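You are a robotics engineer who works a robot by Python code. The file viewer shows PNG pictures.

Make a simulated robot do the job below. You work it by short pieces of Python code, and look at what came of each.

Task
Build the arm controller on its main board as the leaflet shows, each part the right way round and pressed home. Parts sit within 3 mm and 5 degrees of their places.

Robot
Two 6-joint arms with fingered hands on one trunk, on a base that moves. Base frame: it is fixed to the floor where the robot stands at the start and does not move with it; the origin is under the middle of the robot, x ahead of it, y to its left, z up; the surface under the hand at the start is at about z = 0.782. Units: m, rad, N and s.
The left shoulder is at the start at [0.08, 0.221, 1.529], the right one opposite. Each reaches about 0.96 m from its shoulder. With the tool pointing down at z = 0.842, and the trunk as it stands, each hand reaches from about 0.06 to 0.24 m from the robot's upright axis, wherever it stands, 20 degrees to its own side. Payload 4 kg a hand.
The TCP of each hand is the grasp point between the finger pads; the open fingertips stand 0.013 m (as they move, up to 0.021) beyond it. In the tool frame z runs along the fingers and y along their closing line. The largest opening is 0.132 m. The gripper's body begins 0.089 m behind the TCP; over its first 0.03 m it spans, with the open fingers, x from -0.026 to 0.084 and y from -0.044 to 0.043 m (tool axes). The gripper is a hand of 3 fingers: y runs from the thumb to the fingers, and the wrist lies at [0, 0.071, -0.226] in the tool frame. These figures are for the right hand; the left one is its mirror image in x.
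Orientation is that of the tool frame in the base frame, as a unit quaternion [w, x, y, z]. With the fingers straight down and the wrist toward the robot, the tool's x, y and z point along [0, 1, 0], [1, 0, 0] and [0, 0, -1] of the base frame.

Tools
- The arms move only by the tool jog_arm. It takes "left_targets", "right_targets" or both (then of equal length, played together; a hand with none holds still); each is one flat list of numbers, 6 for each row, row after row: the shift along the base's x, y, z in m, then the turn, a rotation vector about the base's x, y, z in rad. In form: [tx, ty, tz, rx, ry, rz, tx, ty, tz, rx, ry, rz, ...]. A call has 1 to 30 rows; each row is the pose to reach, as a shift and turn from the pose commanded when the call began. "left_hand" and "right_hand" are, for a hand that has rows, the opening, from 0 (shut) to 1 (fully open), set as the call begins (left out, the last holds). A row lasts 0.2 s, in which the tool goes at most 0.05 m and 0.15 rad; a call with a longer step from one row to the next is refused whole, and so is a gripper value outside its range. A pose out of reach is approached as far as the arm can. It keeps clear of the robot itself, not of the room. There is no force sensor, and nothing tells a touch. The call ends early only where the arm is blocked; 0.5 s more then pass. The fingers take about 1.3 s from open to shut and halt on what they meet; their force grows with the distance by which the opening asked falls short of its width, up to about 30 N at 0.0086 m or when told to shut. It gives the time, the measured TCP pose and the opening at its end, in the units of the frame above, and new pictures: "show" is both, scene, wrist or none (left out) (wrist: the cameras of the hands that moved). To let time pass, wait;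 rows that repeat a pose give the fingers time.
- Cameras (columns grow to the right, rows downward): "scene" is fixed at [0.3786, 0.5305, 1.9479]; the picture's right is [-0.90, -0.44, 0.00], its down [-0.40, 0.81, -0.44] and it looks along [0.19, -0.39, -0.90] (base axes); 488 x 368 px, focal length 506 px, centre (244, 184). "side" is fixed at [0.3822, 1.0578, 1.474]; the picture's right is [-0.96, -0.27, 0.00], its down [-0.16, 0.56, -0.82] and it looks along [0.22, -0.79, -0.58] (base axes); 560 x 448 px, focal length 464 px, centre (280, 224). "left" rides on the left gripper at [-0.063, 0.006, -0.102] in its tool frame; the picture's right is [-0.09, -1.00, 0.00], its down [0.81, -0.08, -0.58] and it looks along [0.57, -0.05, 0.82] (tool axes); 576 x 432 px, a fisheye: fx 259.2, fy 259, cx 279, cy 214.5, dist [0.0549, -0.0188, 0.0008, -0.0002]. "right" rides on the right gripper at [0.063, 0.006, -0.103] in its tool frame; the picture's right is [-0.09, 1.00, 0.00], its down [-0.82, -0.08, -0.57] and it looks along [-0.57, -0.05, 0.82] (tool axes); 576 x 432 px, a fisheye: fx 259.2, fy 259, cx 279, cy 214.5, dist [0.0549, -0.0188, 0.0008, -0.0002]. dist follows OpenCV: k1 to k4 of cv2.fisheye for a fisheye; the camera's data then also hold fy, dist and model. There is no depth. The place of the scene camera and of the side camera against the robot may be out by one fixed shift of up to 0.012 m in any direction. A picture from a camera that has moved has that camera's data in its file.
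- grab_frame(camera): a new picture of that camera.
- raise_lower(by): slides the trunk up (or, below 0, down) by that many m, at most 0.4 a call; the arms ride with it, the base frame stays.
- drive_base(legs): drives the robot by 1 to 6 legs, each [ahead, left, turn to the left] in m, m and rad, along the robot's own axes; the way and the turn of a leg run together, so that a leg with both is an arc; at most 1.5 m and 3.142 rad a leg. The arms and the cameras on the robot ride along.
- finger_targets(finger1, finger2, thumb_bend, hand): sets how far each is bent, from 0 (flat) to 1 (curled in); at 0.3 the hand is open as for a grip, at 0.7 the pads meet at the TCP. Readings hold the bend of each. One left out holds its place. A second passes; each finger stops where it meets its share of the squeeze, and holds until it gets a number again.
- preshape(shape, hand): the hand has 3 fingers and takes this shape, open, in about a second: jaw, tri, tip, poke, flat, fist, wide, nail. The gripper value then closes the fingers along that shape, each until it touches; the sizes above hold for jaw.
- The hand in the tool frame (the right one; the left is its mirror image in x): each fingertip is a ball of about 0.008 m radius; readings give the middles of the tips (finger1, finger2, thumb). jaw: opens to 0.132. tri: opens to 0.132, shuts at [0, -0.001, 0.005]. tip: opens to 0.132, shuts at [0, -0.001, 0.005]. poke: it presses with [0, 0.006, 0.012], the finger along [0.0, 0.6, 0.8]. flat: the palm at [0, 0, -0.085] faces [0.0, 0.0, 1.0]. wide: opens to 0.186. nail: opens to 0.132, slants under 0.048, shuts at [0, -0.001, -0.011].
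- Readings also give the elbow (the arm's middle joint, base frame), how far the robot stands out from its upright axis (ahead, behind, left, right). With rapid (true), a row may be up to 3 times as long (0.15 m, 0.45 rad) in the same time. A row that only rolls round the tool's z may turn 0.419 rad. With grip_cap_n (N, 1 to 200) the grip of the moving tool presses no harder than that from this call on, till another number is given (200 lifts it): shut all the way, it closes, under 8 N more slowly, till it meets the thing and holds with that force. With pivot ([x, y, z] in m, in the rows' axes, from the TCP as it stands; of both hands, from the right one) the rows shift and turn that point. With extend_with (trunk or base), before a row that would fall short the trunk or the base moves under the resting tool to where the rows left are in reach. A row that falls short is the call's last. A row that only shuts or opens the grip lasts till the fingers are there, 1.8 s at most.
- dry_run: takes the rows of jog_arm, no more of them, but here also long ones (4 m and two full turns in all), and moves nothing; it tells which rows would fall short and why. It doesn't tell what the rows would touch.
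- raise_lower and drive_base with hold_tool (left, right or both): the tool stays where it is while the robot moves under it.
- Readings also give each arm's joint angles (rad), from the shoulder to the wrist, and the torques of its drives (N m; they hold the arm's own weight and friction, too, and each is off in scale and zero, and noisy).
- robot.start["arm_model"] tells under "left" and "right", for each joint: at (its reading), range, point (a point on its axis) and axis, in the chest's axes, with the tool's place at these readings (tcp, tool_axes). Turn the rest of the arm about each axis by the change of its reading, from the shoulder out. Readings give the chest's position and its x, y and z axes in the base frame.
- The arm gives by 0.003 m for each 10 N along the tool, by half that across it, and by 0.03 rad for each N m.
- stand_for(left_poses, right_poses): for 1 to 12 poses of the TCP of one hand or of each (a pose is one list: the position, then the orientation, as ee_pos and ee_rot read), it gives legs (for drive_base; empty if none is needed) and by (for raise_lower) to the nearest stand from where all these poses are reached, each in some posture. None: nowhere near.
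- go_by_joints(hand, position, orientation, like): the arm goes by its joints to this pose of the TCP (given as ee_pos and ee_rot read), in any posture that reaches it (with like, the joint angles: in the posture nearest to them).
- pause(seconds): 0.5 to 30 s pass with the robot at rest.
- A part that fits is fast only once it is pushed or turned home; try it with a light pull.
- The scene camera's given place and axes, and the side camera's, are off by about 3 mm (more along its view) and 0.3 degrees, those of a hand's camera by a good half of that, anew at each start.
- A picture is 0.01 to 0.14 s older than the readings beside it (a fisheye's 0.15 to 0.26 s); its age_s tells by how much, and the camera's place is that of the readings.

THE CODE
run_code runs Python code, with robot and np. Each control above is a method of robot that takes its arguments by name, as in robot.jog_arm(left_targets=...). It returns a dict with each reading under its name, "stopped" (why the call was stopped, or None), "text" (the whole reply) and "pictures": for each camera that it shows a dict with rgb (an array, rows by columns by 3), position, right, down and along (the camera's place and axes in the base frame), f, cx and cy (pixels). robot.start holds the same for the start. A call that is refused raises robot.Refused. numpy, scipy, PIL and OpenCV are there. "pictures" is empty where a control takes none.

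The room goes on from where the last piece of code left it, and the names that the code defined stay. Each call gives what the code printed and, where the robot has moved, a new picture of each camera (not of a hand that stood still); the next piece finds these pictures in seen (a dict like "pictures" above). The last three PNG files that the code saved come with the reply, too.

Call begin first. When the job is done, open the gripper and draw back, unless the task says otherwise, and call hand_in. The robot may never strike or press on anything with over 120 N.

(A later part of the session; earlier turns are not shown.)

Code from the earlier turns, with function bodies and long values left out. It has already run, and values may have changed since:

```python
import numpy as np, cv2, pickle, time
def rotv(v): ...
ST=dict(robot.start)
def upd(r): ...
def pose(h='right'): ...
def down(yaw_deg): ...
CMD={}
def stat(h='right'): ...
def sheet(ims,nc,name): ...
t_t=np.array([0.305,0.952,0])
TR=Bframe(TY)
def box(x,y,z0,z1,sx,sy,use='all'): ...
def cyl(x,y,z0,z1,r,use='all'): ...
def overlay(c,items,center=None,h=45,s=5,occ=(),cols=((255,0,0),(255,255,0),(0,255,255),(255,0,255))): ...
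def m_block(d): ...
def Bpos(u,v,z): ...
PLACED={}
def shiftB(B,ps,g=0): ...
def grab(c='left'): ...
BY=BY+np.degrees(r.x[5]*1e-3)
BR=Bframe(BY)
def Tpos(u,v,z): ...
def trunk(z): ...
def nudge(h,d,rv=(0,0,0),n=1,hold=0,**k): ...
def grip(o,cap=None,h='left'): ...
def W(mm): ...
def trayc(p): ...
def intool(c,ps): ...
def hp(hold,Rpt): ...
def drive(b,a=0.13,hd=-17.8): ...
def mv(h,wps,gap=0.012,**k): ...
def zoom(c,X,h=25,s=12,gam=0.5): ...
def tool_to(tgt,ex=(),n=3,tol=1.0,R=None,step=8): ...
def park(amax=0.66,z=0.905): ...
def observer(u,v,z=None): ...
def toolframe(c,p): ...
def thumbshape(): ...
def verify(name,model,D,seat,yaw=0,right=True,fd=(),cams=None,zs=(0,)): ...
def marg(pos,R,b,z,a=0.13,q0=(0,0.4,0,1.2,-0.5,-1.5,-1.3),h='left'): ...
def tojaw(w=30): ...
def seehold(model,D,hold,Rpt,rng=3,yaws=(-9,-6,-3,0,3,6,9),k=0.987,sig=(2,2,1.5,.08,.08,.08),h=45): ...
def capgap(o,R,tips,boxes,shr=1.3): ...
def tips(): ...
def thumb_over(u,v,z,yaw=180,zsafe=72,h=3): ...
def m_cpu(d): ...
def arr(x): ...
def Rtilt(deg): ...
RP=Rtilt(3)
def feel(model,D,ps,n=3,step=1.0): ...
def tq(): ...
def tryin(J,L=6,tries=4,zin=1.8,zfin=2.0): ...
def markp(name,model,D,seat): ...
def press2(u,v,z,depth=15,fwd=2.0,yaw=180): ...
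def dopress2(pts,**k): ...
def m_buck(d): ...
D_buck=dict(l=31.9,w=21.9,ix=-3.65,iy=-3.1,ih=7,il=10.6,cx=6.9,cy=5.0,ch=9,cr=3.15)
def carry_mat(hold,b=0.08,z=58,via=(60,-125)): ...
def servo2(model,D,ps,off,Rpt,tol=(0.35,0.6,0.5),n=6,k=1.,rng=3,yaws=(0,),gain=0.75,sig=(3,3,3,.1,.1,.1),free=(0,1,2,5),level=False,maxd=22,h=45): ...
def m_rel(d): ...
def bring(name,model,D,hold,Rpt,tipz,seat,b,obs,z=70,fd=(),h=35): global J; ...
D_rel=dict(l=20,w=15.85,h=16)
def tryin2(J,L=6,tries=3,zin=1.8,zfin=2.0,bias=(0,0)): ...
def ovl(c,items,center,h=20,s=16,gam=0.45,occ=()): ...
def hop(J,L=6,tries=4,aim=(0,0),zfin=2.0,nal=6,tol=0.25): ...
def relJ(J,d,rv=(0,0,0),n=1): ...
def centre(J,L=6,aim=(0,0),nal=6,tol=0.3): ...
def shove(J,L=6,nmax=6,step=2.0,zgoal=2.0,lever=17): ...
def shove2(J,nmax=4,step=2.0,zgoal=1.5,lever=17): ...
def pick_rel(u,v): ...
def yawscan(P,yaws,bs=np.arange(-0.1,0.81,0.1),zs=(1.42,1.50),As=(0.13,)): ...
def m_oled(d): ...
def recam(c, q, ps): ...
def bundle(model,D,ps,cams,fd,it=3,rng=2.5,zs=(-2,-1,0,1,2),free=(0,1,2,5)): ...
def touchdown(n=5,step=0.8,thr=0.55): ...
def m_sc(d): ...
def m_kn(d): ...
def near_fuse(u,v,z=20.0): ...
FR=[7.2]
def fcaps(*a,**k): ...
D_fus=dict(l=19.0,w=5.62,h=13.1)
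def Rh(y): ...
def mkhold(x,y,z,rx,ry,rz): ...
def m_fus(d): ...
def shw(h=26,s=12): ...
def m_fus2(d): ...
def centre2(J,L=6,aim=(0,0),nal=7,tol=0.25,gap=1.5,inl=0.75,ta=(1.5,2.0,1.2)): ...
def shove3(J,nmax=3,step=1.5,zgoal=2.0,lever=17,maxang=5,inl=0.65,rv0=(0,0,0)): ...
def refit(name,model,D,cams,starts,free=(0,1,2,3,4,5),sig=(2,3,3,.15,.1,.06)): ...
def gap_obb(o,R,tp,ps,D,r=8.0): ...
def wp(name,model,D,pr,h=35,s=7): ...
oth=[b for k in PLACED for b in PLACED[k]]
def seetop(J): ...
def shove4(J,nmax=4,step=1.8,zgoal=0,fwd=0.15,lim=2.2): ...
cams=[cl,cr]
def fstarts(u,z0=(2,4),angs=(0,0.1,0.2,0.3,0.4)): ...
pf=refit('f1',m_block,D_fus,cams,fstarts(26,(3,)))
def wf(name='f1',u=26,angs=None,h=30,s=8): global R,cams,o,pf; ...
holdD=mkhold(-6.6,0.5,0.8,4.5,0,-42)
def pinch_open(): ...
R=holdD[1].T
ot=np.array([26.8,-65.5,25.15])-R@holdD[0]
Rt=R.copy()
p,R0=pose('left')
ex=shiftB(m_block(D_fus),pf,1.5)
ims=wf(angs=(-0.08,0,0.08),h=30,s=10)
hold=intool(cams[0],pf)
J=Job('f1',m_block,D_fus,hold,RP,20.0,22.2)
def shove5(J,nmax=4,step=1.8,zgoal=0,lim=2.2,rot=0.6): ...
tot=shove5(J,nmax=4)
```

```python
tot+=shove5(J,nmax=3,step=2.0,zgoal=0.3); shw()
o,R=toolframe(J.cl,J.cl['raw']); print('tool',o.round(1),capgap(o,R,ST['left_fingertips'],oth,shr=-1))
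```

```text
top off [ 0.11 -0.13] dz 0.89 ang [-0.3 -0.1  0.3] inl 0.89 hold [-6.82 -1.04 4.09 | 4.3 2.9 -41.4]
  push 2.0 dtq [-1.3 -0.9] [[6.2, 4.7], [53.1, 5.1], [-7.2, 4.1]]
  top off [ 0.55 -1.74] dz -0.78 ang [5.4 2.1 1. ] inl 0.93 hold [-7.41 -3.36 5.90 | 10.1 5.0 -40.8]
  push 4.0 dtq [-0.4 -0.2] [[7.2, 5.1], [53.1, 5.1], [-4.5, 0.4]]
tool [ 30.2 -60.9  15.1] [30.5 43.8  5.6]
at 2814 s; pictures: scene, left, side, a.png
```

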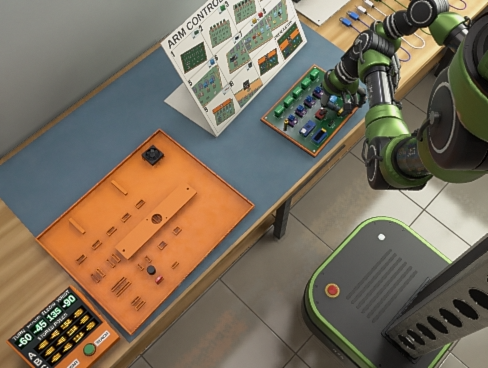

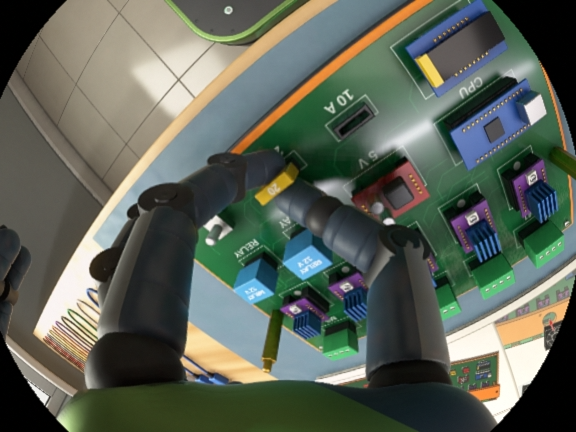

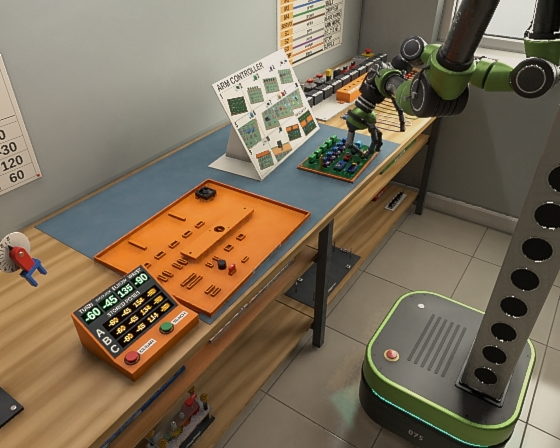

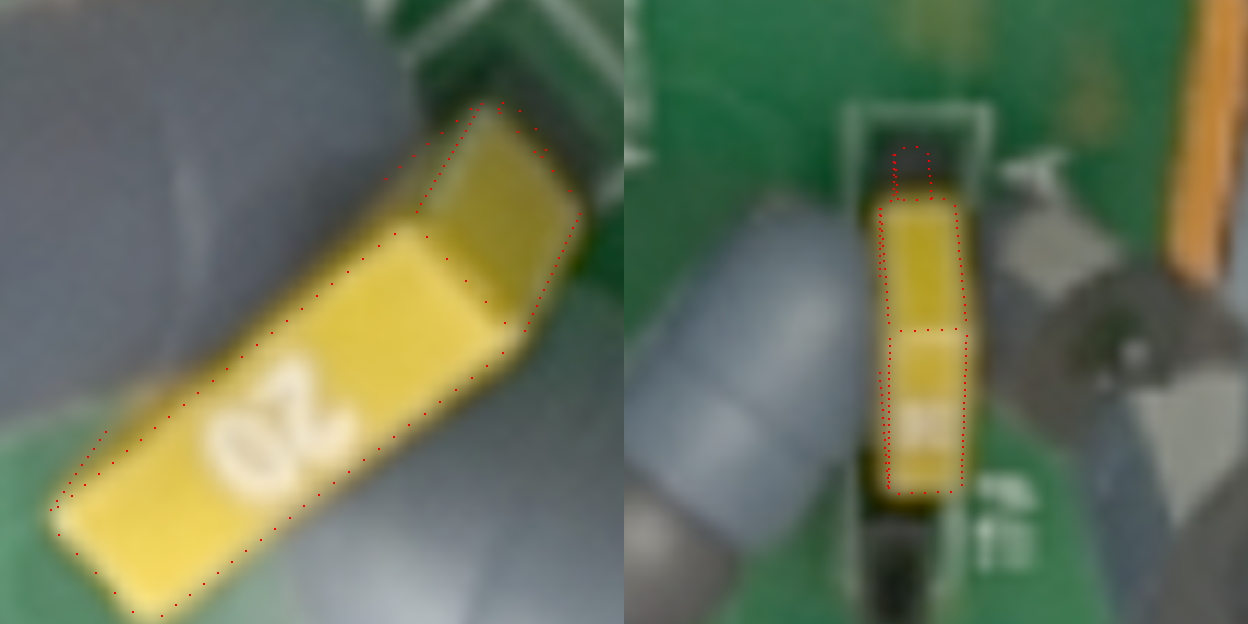

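```python
t0=tq(); nudge('left',BR@np.array([-0.4,1.5,1.0])/1000,n=4); top=seetop(J); print((tq()-t0).round(1),tips())
nudge('left',BR@np.r_[-0.8*top,2.0]/1000,n=4); top=seetop(J); print((tq()-t0).round(1),tips())
if np.abs(top).max()>0.5: nudge('left',BR@np.r_[-0.7*top,0.3]/1000,n=3); top=seetop(J); print((tq()-t0).round(1),tips())
upd(robot.finger_targets(finger1=0.67,thumb_bend=0.67,hand='left')); print(ST['left_bend'],tips())
pf=J.ps.copy(); ims=wf(angs=(-0.08,0,0.08),h=30,s=10); sheet(ims,2,'a.png')
```

```text
top off [ 0.46 -1.56] dz -0.63 ang [ 5.3  2.1 -0. ] inl 0.89 hold [-7.42 -2.70 6.09 | 10.0 5.1 -41.7]
[1.4 0.5] [[6.3, 4.2], [53.1, 5.1], [-4.5, 0.4]]
  top off [ 0.32 -1.32] dz -0.53 ang [ 4.7  1.1 -0.1] inl 0.83 hold [-7.33 -2.89 5.83 | 9.5 4.1 -41.9]
[3.1 2.2] [[7.2, 4.8], [53.1, 5.1], [-4.5, 0.4]]
  top off [ 0.2 -1.3] dz -0.45 ang [ 4.5  1.  -0.2] inl 0.87 hold [-7.33 -3.04 5.82 | 9.3 4.1 -42.0]
[3.1 2.3] [[7.2, 4.8], [53.1, 5.1], [-4.5, 0.4]]
[0.67, 0.42, 0.6] [[13.0, 5.2], [53.1, 5.1], [-29.1, 4.7]]
f1 [26.46 -65.73 21.68 | -1.5 1.6 1.2] sc 0.75 {'n': 226, 'inl': 0.82, 'med': 0.21}
   tool [ 35.8 -60.1  21.3] tip [ 25.9 -66.3   1.7] [[-11.7, 13.0, 5.2], [12.7, 53.1, 5.1], [0.7, -29.1, 4.7]] [4.8 1.7]
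at 2819 s; pictures: scene, left, side, a.png
```

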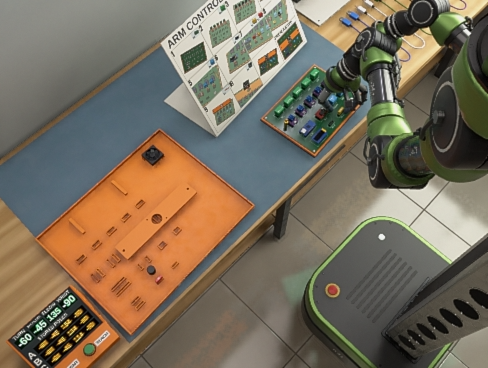

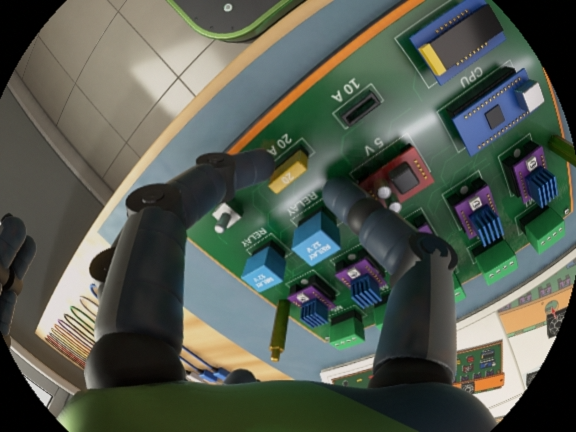

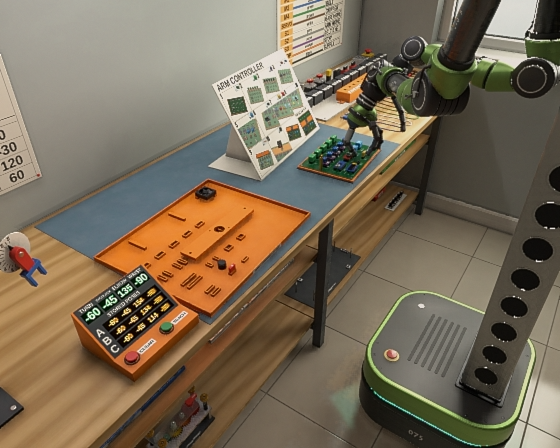

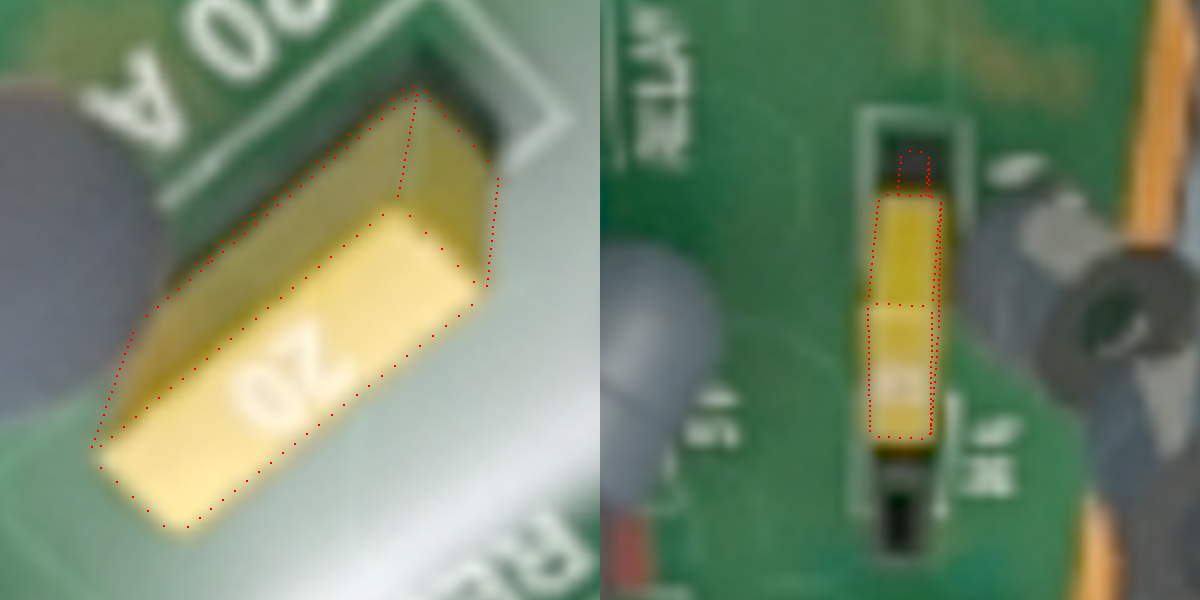

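```python
nudge('left',[0,0,0.016],n=4); print(tq().round(1),tips()); nudge('left',[0,0,0.04],n=4); print(tq().round(1),tips(),ST['left_bend'])
upd(robot.preshape(shape='jaw',hand='left')); upd(robot.pause(seconds=0.5)); grip(W(80),200); FR[0]=9.5
mv('left',[(Bpos(20,-50,68),down(BY-180))],step=0.02,astep=0.08)
ps,cams=verify('f1',m_block,D_fus,21.3); psb,_=verify('buck',m_buck,D_buck,12.6,cams=cams); ps0,_=verify('r0',m_rel,D_rel,24.0,cams=cams); verify('r1',m_rel,D_rel,24.0,cams=cams)
sheet([overlay(c,[(m_block(D_fus),ps),(m_buck(D_buck),psb),(m_block(D_rel),ps0)],center=np.array([15,-45,15.]),h=70,s=5) for c in cams],2,'a.png')
```

```text
[7.8 4.8] [[13.0, 5.2], [53.1, 5.1], [-36.0, 4.9]]
[14.2  7.7] [[13.6, 5.3], [53.1, 5.1], [-58.9, 2.5]] [0.67, 0.42, 0.43]
VERIFY f1 off [0.29 0.09 0.36 | -0.1 1.3 1.3] {'n': 238, 'inl': 0.78, 'med': 0.21} sc 0.75 
VERIFY buck off [-0.13 0.12 0.20 | -0.0 -0.1 0.2] {'n': 546, 'inl': 0.73, 'med': 0.22} sc 0.67 
VERIFY r0 off [0.15 0.05 0.62 | -0.2 0.7 1.7] {'n': 351, 'inl': 0.87, 'med': 0.21} sc 0.78 
VERIFY r1 off [0.29 -0.12 0.56 | 0.3 0.3 -1.8] {'n': 357, 'inl': 0.81, 'med': 0.18} sc 0.74
at 2829 s; pictures: scene, left, side, a.png
```

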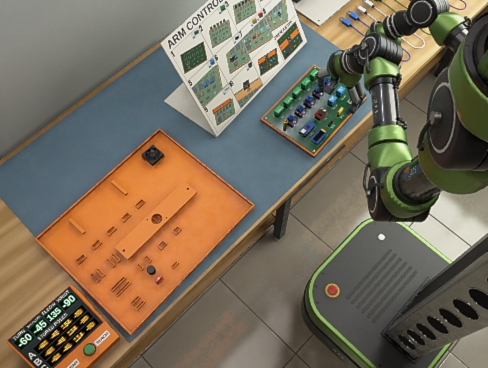

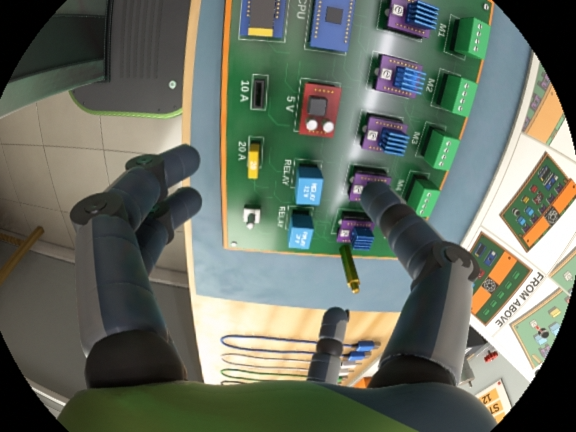

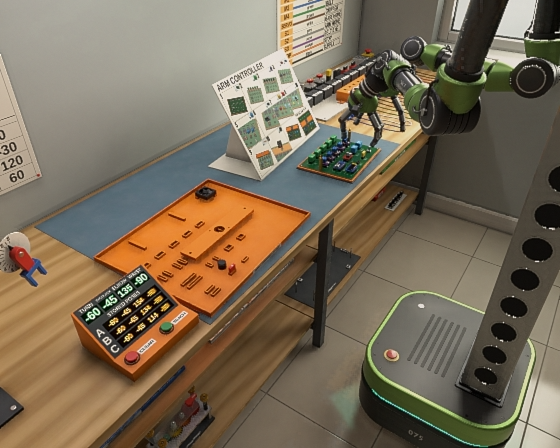

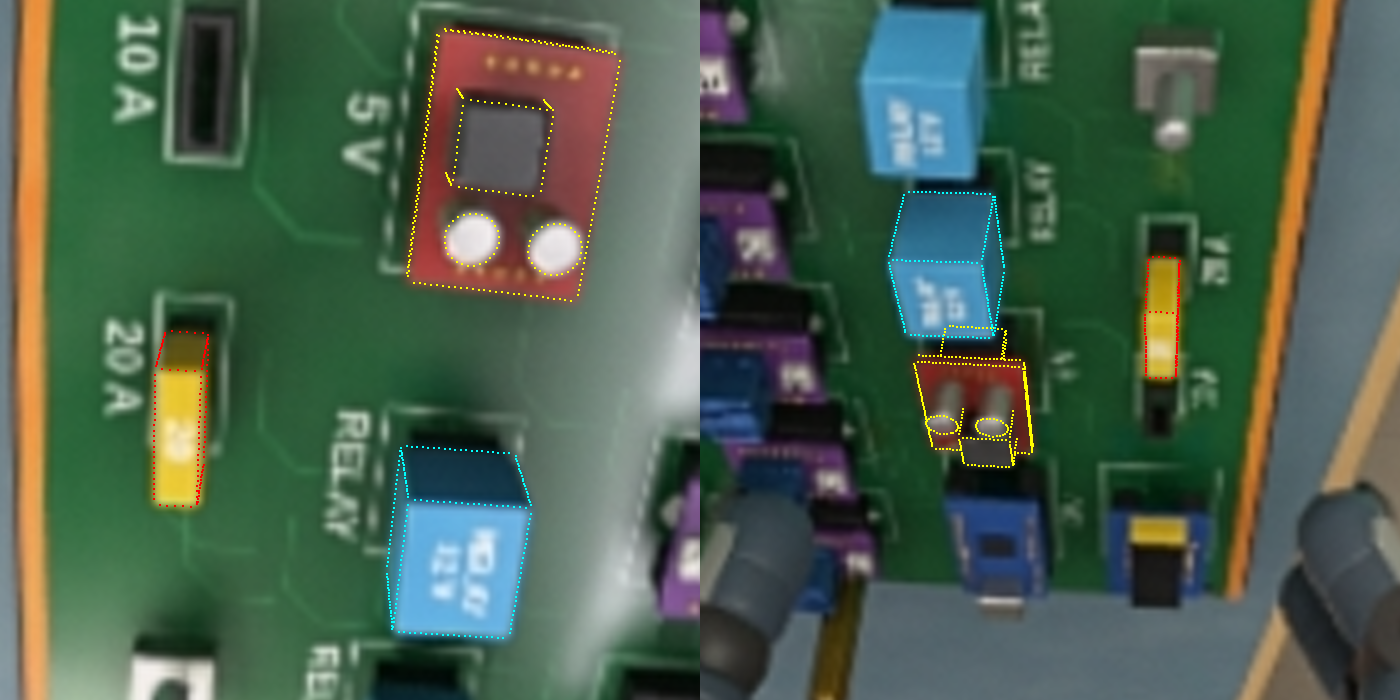

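```python
PLACED['f1']=shiftB(m_block(D_fus),np.array([26,-66.05,21.6,0,0,0]))
p,R=pose('left'); mv('left',[(Bpos(26,-90,95),down(BY-180))]); thumbshape(); print(tips())
thumb_over(26.2,-66.05,21.6,h=2.5)
pf=ps.copy(); FR[0]=8.5
ims=wf(angs=(-0.05,0,0.05),h=24,s=13); th=o+R@np.array(ST['left_fingertips'][2])*1000; print('thumb',th.round(1))
nail=o+R@(np.array(ST['left_fingertips'][2])*1000+[0,-3,12]); print('nail model',nail.round(1))
ims=[ovl(dict(c,caps=[]),[(m_block(D_fus),pf),([box(0,0,0,0.01,8,0.01)],np.r_[nail,0,0,0])],pf[:3]+[0,0,3],h=24,s=13,gam=0.6) for c in cams]; sheet(ims,2,'a.png')
```

```text
[[-22.3, -43.3], [-22.0, -43.4], [-30.0, 3.6]]
f1 [26.05 -66.11 21.46 | 0.3 -1.0 1.7] sc 0.75 {'n': 164, 'inl': 0.82, 'med': 0.14}
   tool [ 26.  -99.7  40. ] tip [ 26.4 -66.    1.5] [[-11.6, -22.3, -43.3], [12.2, -22.0, -43.4], [-0.2, -30.0, 3.6]] [10.6  7.8]
thumb [ 25.7 -69.7  36.3]
nail model [ 25.7 -66.7  24.3]
at 2841 s; pictures: scene, left, side, a.png
```

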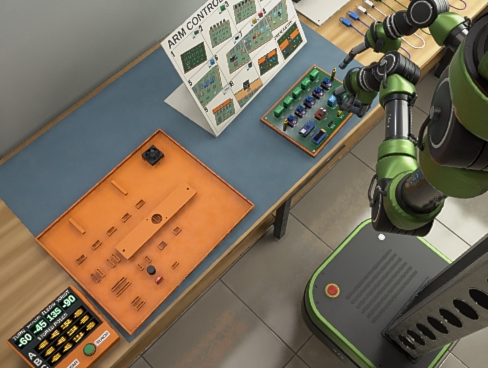

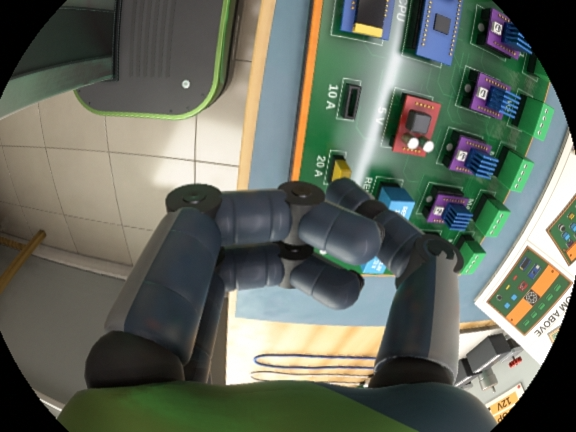

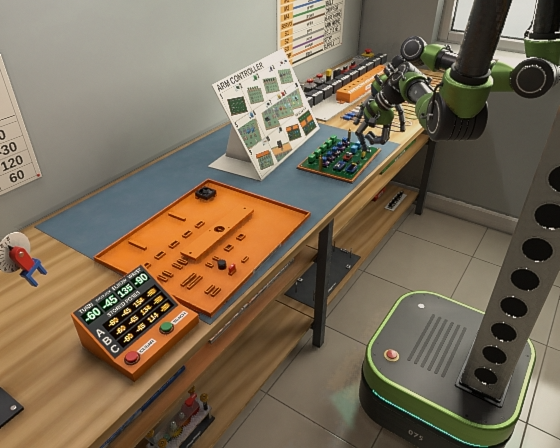

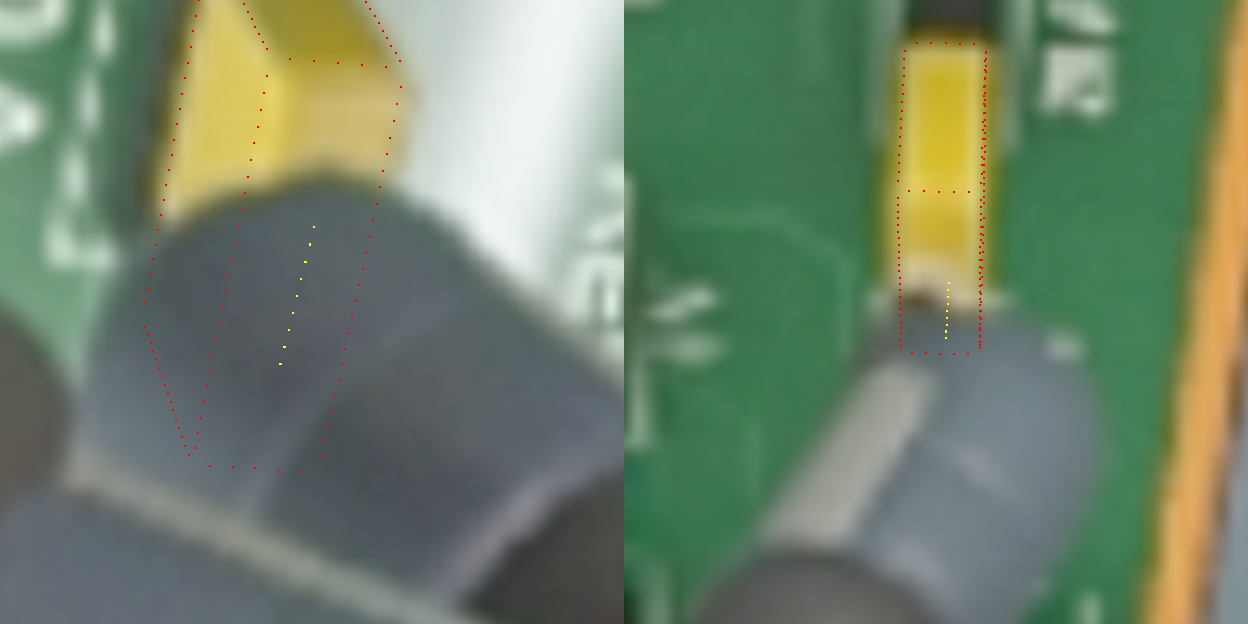

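```python
def vis(h=24,s=13): return [ovl(dict(c,caps=[]),[(m_block(D_fus),pf)],pf[:3]+[0,0,3],h=h,s=s,gam=0.6) for c in cams]
nudge('left',BR@np.array([0.3,-1.4,-1.5])/1000,n=3); wf(angs=(-0.05,0,0.05)); i0=vis()[1]; t0=tq()
nudge('left',BR@np.array([0,-0.3,-3.0])/1000,n=3); wf(angs=(-0.05,0,0.05)); print((tq()-t0).round(1)); sheet([i0,vis()[1]],2,'a.png')
```

```text
f1 [26.36 -65.94 21.88 | -0.7 0.9 1.4] sc 0.71 {'n': 166, 'inl': 0.76, 'med': 0.26}
   tool [  26.5 -100.3   38.3] tip [ 26.  -66.2   1.9] [[-11.6, -22.3, -43.3], [12.2, -22.0, -43.4], [-0.2, -30.0, 3.6]] [10.5  7.9]
f1 [26.86 -66.24 21.48 | -1.1 3.1 0.7] sc 0.80 {'n': 161, 'inl': 0.84, 'med': 0.13}
   tool [  27.7 -100.7   36.7] tip [ 25.8 -66.6   1.5] [[-11.6, -22.3, -43.3], [12.2, -22.0, -43.4], [-0.5, -31.0, 2.9]] [9.6 6. ]
[-0.9 -1.9]
at 2844 s; pictures: scene, side, a.png
```

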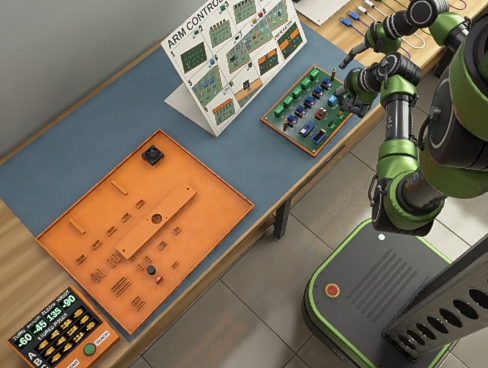

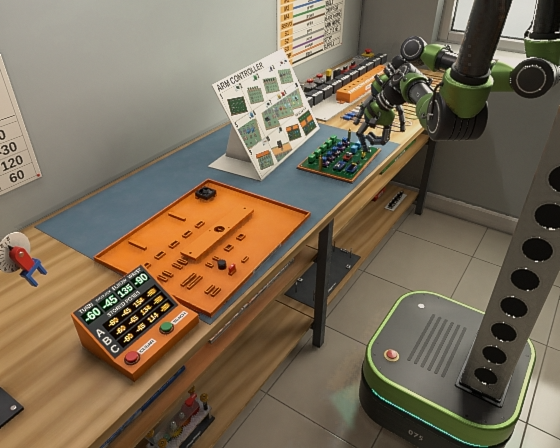

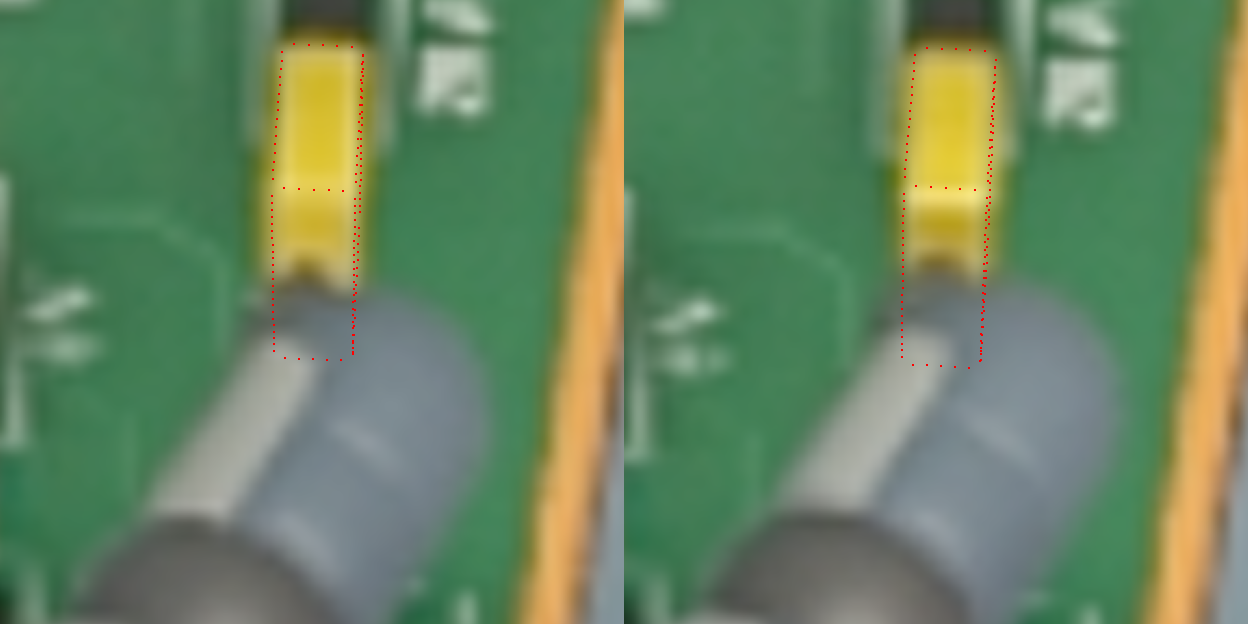

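```python
def npress(u,n=5,step=2.5,fwd=0.2,name='f1',lim=1.8):
    global acc
    for i in range(n):
        top=pf[:2]-[u,-66.05]; d=np.r_[-0.6*top[0],-0.9*top[1]-fwd*step,-step]; acc=acc+d
        nudge('left',BR@d/1000,n=4); wf(name,u,angs=(-0.08,0,0.08)); print('      acc',acc.round(1),'dtq',(tq()-t0).round(1))
        if np.abs(pf[:2]-[u,-66.05]).max()>lim: break
acc=np.array([0,-0.3,-2.0]); npress(26,n=4); sheet(vis(),2,'a.png')
```

```text
f1 [25.97 -66.42 21.30 | 1.5 -1.6 1.9] sc 0.84 {'n': 148, 'inl': 0.87, 'med': 0.09}
   tool [  26.5 -100.9   34.1] tip [ 26.5 -65.9   1.3] [[-11.6, -22.3, -43.3], [12.2, -22.0, -43.4], [0.4, -34.0, 3.0]] [9.3 6. ]
      acc [-0.5 -0.6 -4.5] dtq [-1.2 -2. ]
f1 [26.79 -66.05 21.39 | -0.8 3.5 1.2] sc 0.84 {'n': 156, 'inl': 0.94, 'med': 0.18}
   tool [  26.7 -100.    33.4] tip [ 25.6 -66.3   1.4] [[-11.6, -22.3, -43.3], [12.2, -22.0, -43.4], [-0.2, -34.1, 2.6]] [7.  4.9]
      acc [-0.5 -0.8 -7. ] dtq [-3.4 -3. ]
f1 [26.86 -66.35 21.55 | 0.3 3.6 1.2] sc 0.85 {'n': 152, 'inl': 0.94, 'med': 0.15}
   tool [  27.  -100.3   32.9] tip [ 25.6 -66.3   1.6] [[-11.6, -22.3, -43.3], [12.2, -22.0, -43.4], [-0.2, -34.1, 2.6]] [5.8 3.5]
      acc [-1.  -1.3 -9.5] dtq [-4.7 -4.4]
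f1 [26.63 -66.48 21.82 | 0.1 2.8 1.4] sc 0.85 {'n': 148, 'inl': 0.91, 'med': 0.18}
   tool [  26.9 -100.5   32.3] tip [ 25.7 -66.5   1.8] [[-11.6, -22.3, -43.3], [12.2, -22.0, -43.4], [-0.2, -34.1, 2.6]] [3.6 1.7]
      acc [ -1.5  -1.5 -12. ] dtq [-6.9 -6.2]
at 2850 s; pictures: scene, left, side, a.png
```

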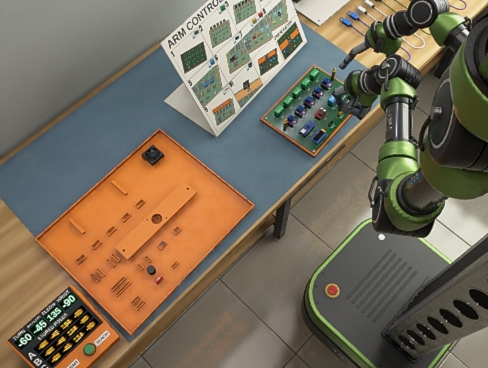

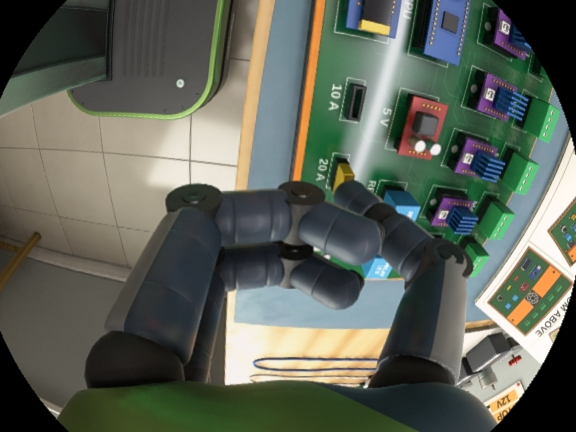

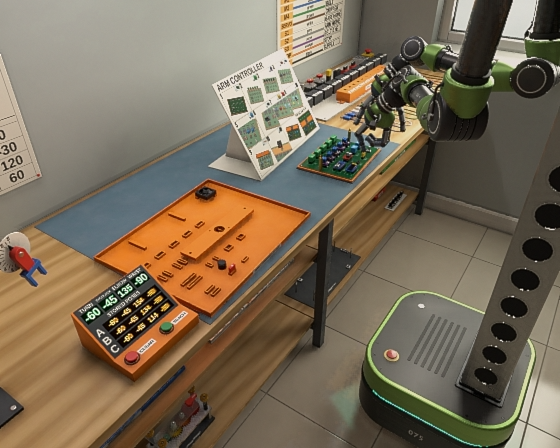

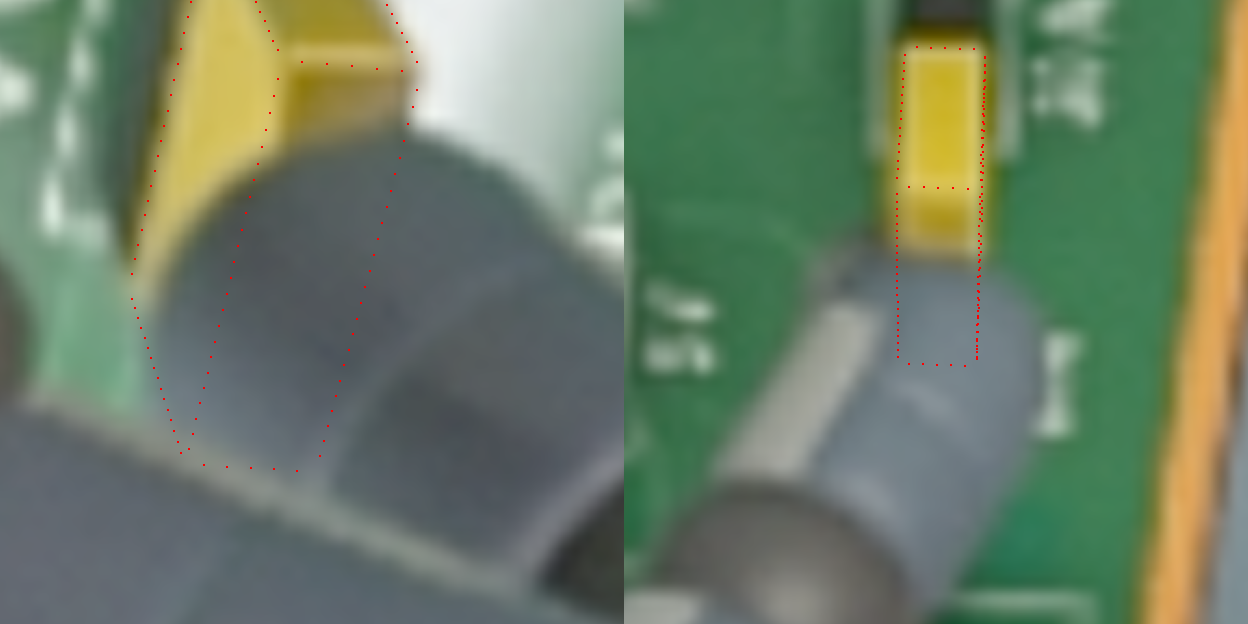

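```python
npress(26,n=2,lim=1.5)
nudge('left',BR@np.array([-acc[0],-acc[1],-acc[2]-4])/1000,n=8); nudge('left',[0,0,0.03],n=5)
tojaw(80); FR[0]=9.5; mv('left',[(Bpos(20,-55,62),down(BY-180))],step=0.02)
ps,cams=verify('f1',m_block,D_fus,21.3); sheet([overlay(c,[(m_block(D_fus),ps)],h=28,s=10) for c in cams],2,'a.png')
```

```text
f1 [26.49 -66.41 22.00 | -0.6 2.6 1.3] sc 0.83 {'n': 149, 'inl': 0.87, 'med': 0.2}
   tool [  27.  -100.1   31.9] tip [ 25.6 -66.7   2. ] [[-11.6, -22.3, -43.3], [12.2, -22.0, -43.4], [-0.2, -34.1, 2.6]] [2.9 0.8]
      acc [ -1.9  -1.6 -14.5] dtq [-7.6 -7.1]
f1 [26.34 -66.63 22.13 | -0.1 2.5 1.4] sc 0.81 {'n': 152, 'inl': 0.88, 'med': 0.16}
   tool [  27.  -100.1   31.3] tip [ 25.5 -66.7   2.2] [[-11.6, -22.3, -43.3], [12.2, -22.0, -43.4], [-0.5, -33.9, 1.3]] [ 1.2 -0.6]
      acc [ -2.2  -1.8 -17. ] dtq [-9.3 -8.6]
VERIFY f1 off [0.57 -0.02 0.07 | 0.5 1.8 -0.2] {'n': 209, 'inl': 0.79, 'med': 0.24} sc 0.75
at 2863 s; pictures: scene, left, side, a.png
```

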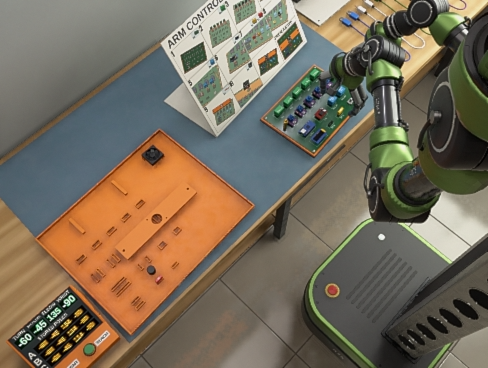

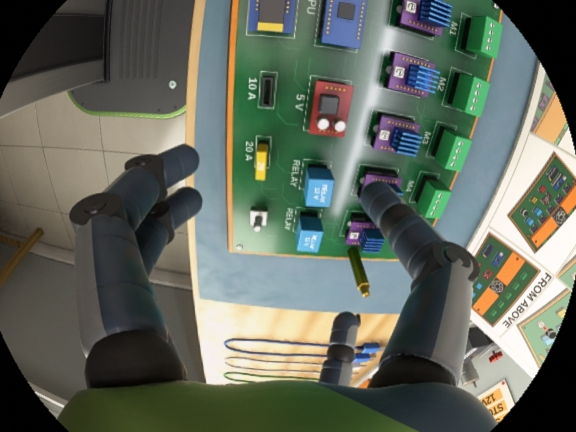

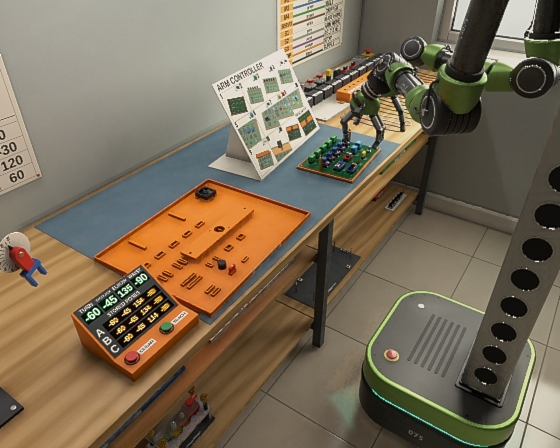

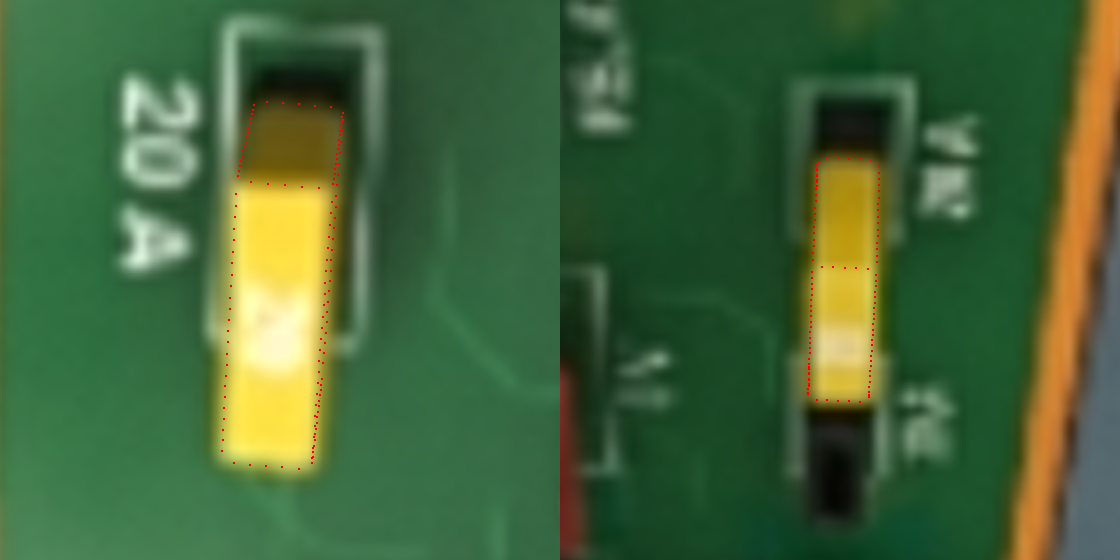

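```python
mv('left',[(Bpos(-20,-70,120),down(BY-180))],step=0.025); park(); drive(0.40); trunk(1.48)
FR[0]=7.2
upd(robot.finger_targets(finger1=0.67,finger2=0.42,thumb_bend=0.678,hand='left')); print((np.array(ST['left_fingertips'])*1000).round(1).tolist())
holdD=mkhold(-6.6,0.5,0.0,4.5,0,-42)
psR=np.array([-80.4,-125.5,20.0,0,0,0.01]); R=holdD[1].T; o=psR[:3]-R@holdD[0]
kn=[dict(cyl(-76.4,-94.5,-0.7,15.3,10),cyl=True)]
print(marg(Tpos(*o),TR@R,0.40,1.48),'knob',capgap(o,R,ST['left_fingertips'],kn,shr=-0.8),'fuse',gap_obb(o,R,ST['left_fingertips'],psR,D_fus)-2.1,[(o+R@np.array(t)*1000).round(1) for t in ST['left_fingertips']])
mv('left',[(Tpos(o[0],o[1],90),TR@R),(Tpos(o[0],o[1],o[2]+22),TR@R)],step=0.025,astep=0.1)
D_fusT=dict(l=19.0,w=5.5,h=13.1)
hold,im0,ps=servo2(m_block,D_fusT,psR,holdD[0]+R.T@np.array([0,0,-18]),holdD[1],tol=(0.7,0.7,2),rng=4,free=(0,1,5),h=27,level=True)
sheet([im0],1,'a.png')
```

```text
base [  0.129   0.421 -17.991] None
[[-12.1, 14.6, 5.8], [11.3, 54.6, 4.1], [-0.1, -14.2, 5.5]]
(0.69, array([-0.4 , -0.03,  0.  ,  1.51, -0.57, -1.31, -1.89])) knob [28.5 56.6 -0. ] fuse [ 4.7 39.2  3. ] [array([ -74.2, -141. ,   16.2]), array([ -30.1, -154.6,   21. ]), array([ -84.5, -111.7,   12.7])]
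servo 2 [-80.51 -125.75 20.00 | 0.0 0.0 1.2] err [-0.46  0.27 -0.2 ] [-0.1 -0.2  0.3] {'n': 106, 'inl': 0.76, 'med': 0.21}
at 2875 s; pictures: scene, right, left, side, a.png
```

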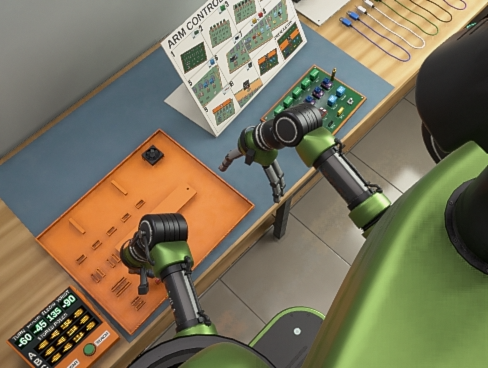

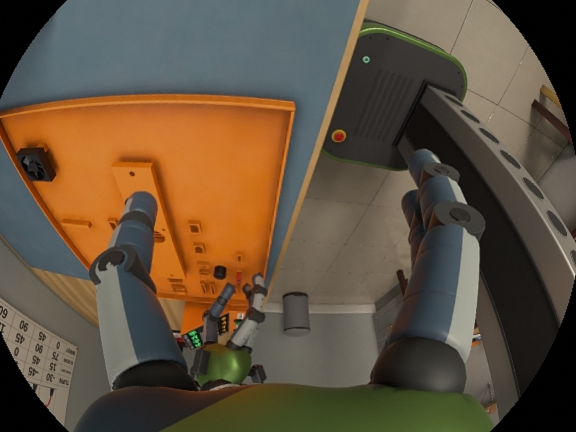

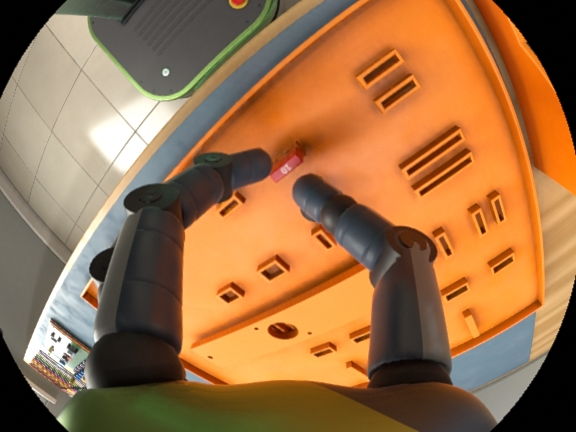

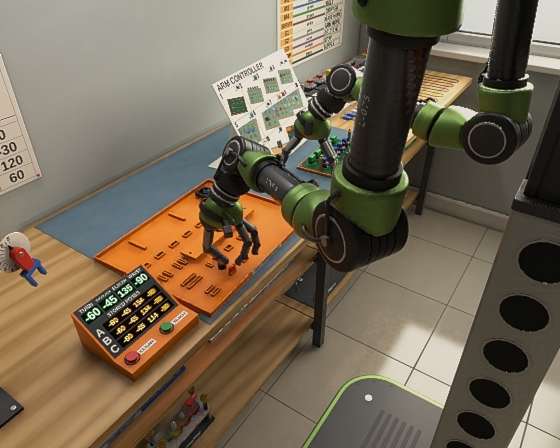

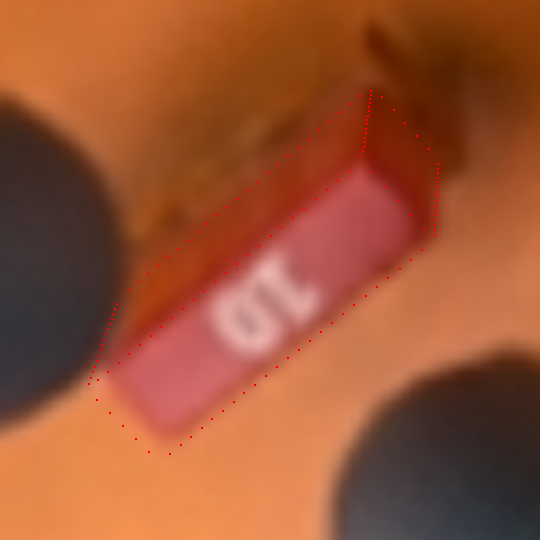

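```python
R=holdD[1].T
hold,im1,ps=servo2(m_block,D_fusT,ps,holdD[0]+R.T@np.array([0.3,1.2,-0.3]),holdD[1],tol=(0.5,0.5,0.8),n=6,free=(0,1,5),h=27,level=True,rng=2)
upd(robot.finger_targets(finger1=0.68,thumb_bend=0.692,hand='left')); print(tips())
nudge('left',TR@np.array([0,0.9,0])/1000,n=2)
upd(robot.finger_targets(finger1=0.712,thumb_bend=0.712,hand='left')); print(tips())
upd(robot.finger_targets(finger1=0.725,thumb_bend=0.725,hand='left')); print(tips())
KW2=dict(k=1,yaws=(-6,-3,0,3,6),h=27,sig=(2,2,.5,.05,.03,.12))
hold,im2,q,inf=seehold(m_block,D_fusT,hold,RP,**KW2)
sheet([cv2.resize(im1,(594,594)),im2],2,'a.png')
```

```text
servo 2 [-80.36 -126.64 20.00 | 0.0 0.0 2.5] err [-0.35 -0.33  0.16] [0.3 0.1 0.7] {'n': 100, 'inl': 0.68, 'med': 0.2}
[[12.0, 5.8], [54.6, 4.1], [-11.3, 3.8]]
[[6.7, 4.2], [54.6, 4.1], [-8.3, 3.9]]
[[7.7, 5.7], [54.6, 4.1], [-8.0, 4.6]]
held [-78.46 -126.21 19.89 | -2.6 -0.1 1.7] [-6.06 0.09 -0.60 | 2.1 0.2 -42.1] {'n': 85, 'inl': 0.73, 'med': 0.21, 'sc': 0.55} 0.0032 [[-12.2, 6.9, 3.7], [11.3, 54.6, 4.1], [-0.4, -7.2, 3.8]]
at 2884 s; pictures: scene, left, side, a.png
```

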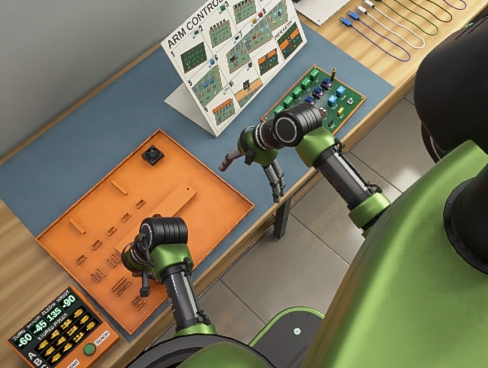

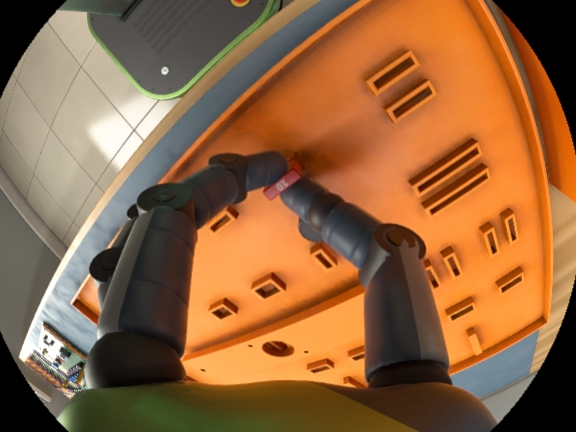

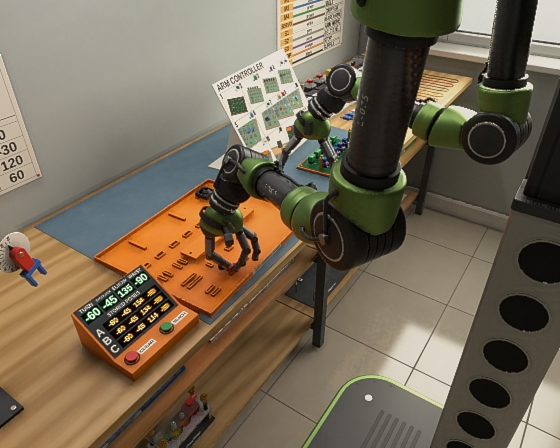

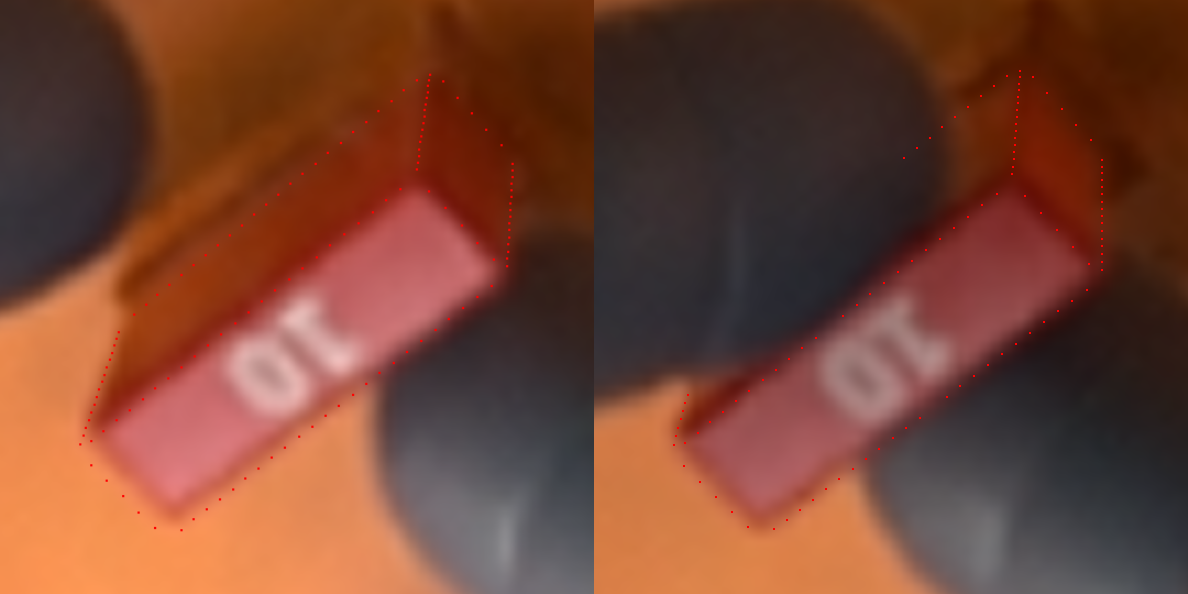

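```python
nudge('left',[0,0,0.011],n=8); ims=[]
for i in range(2):
    hold,im,q,inf=seehold(m_block,D_fusT,hold,RP,**KW2); cr=trayc(grab('right')); ims+=[im,zoom(cr,q[:3]-[0,0,8],27,11,0.7)]; upd(robot.pause(seconds=3))
sheet(ims,2,'a.png')
```

```text
held [-78.04 -123.65 31.74 | -7.9 0.0 3.1] [-4.81 0.81 -0.40 | -3.0 -0.0 -40.7] {'n': 81, 'inl': 0.78, 'med': 0.24, 'sc': 0.67} 0.0028 [[-11.9, 6.1, 2.3], [11.3, 54.6, 4.1], [0.4, -7.8, 2.9]]
held [-78.10 -123.65 31.82 | -8.0 0.0 3.2] [-4.85 0.83 -0.33 | -3.2 -0.0 -40.6] {'n': 82, 'inl': 0.76, 'med': 0.26, 'sc': 0.68} 0.0028 [[-11.9, 6.1, 2.3], [11.3, 54.6, 4.1], [0.4, -7.8, 2.9]]
at 2893 s; pictures: scene, left, side, a.png
```

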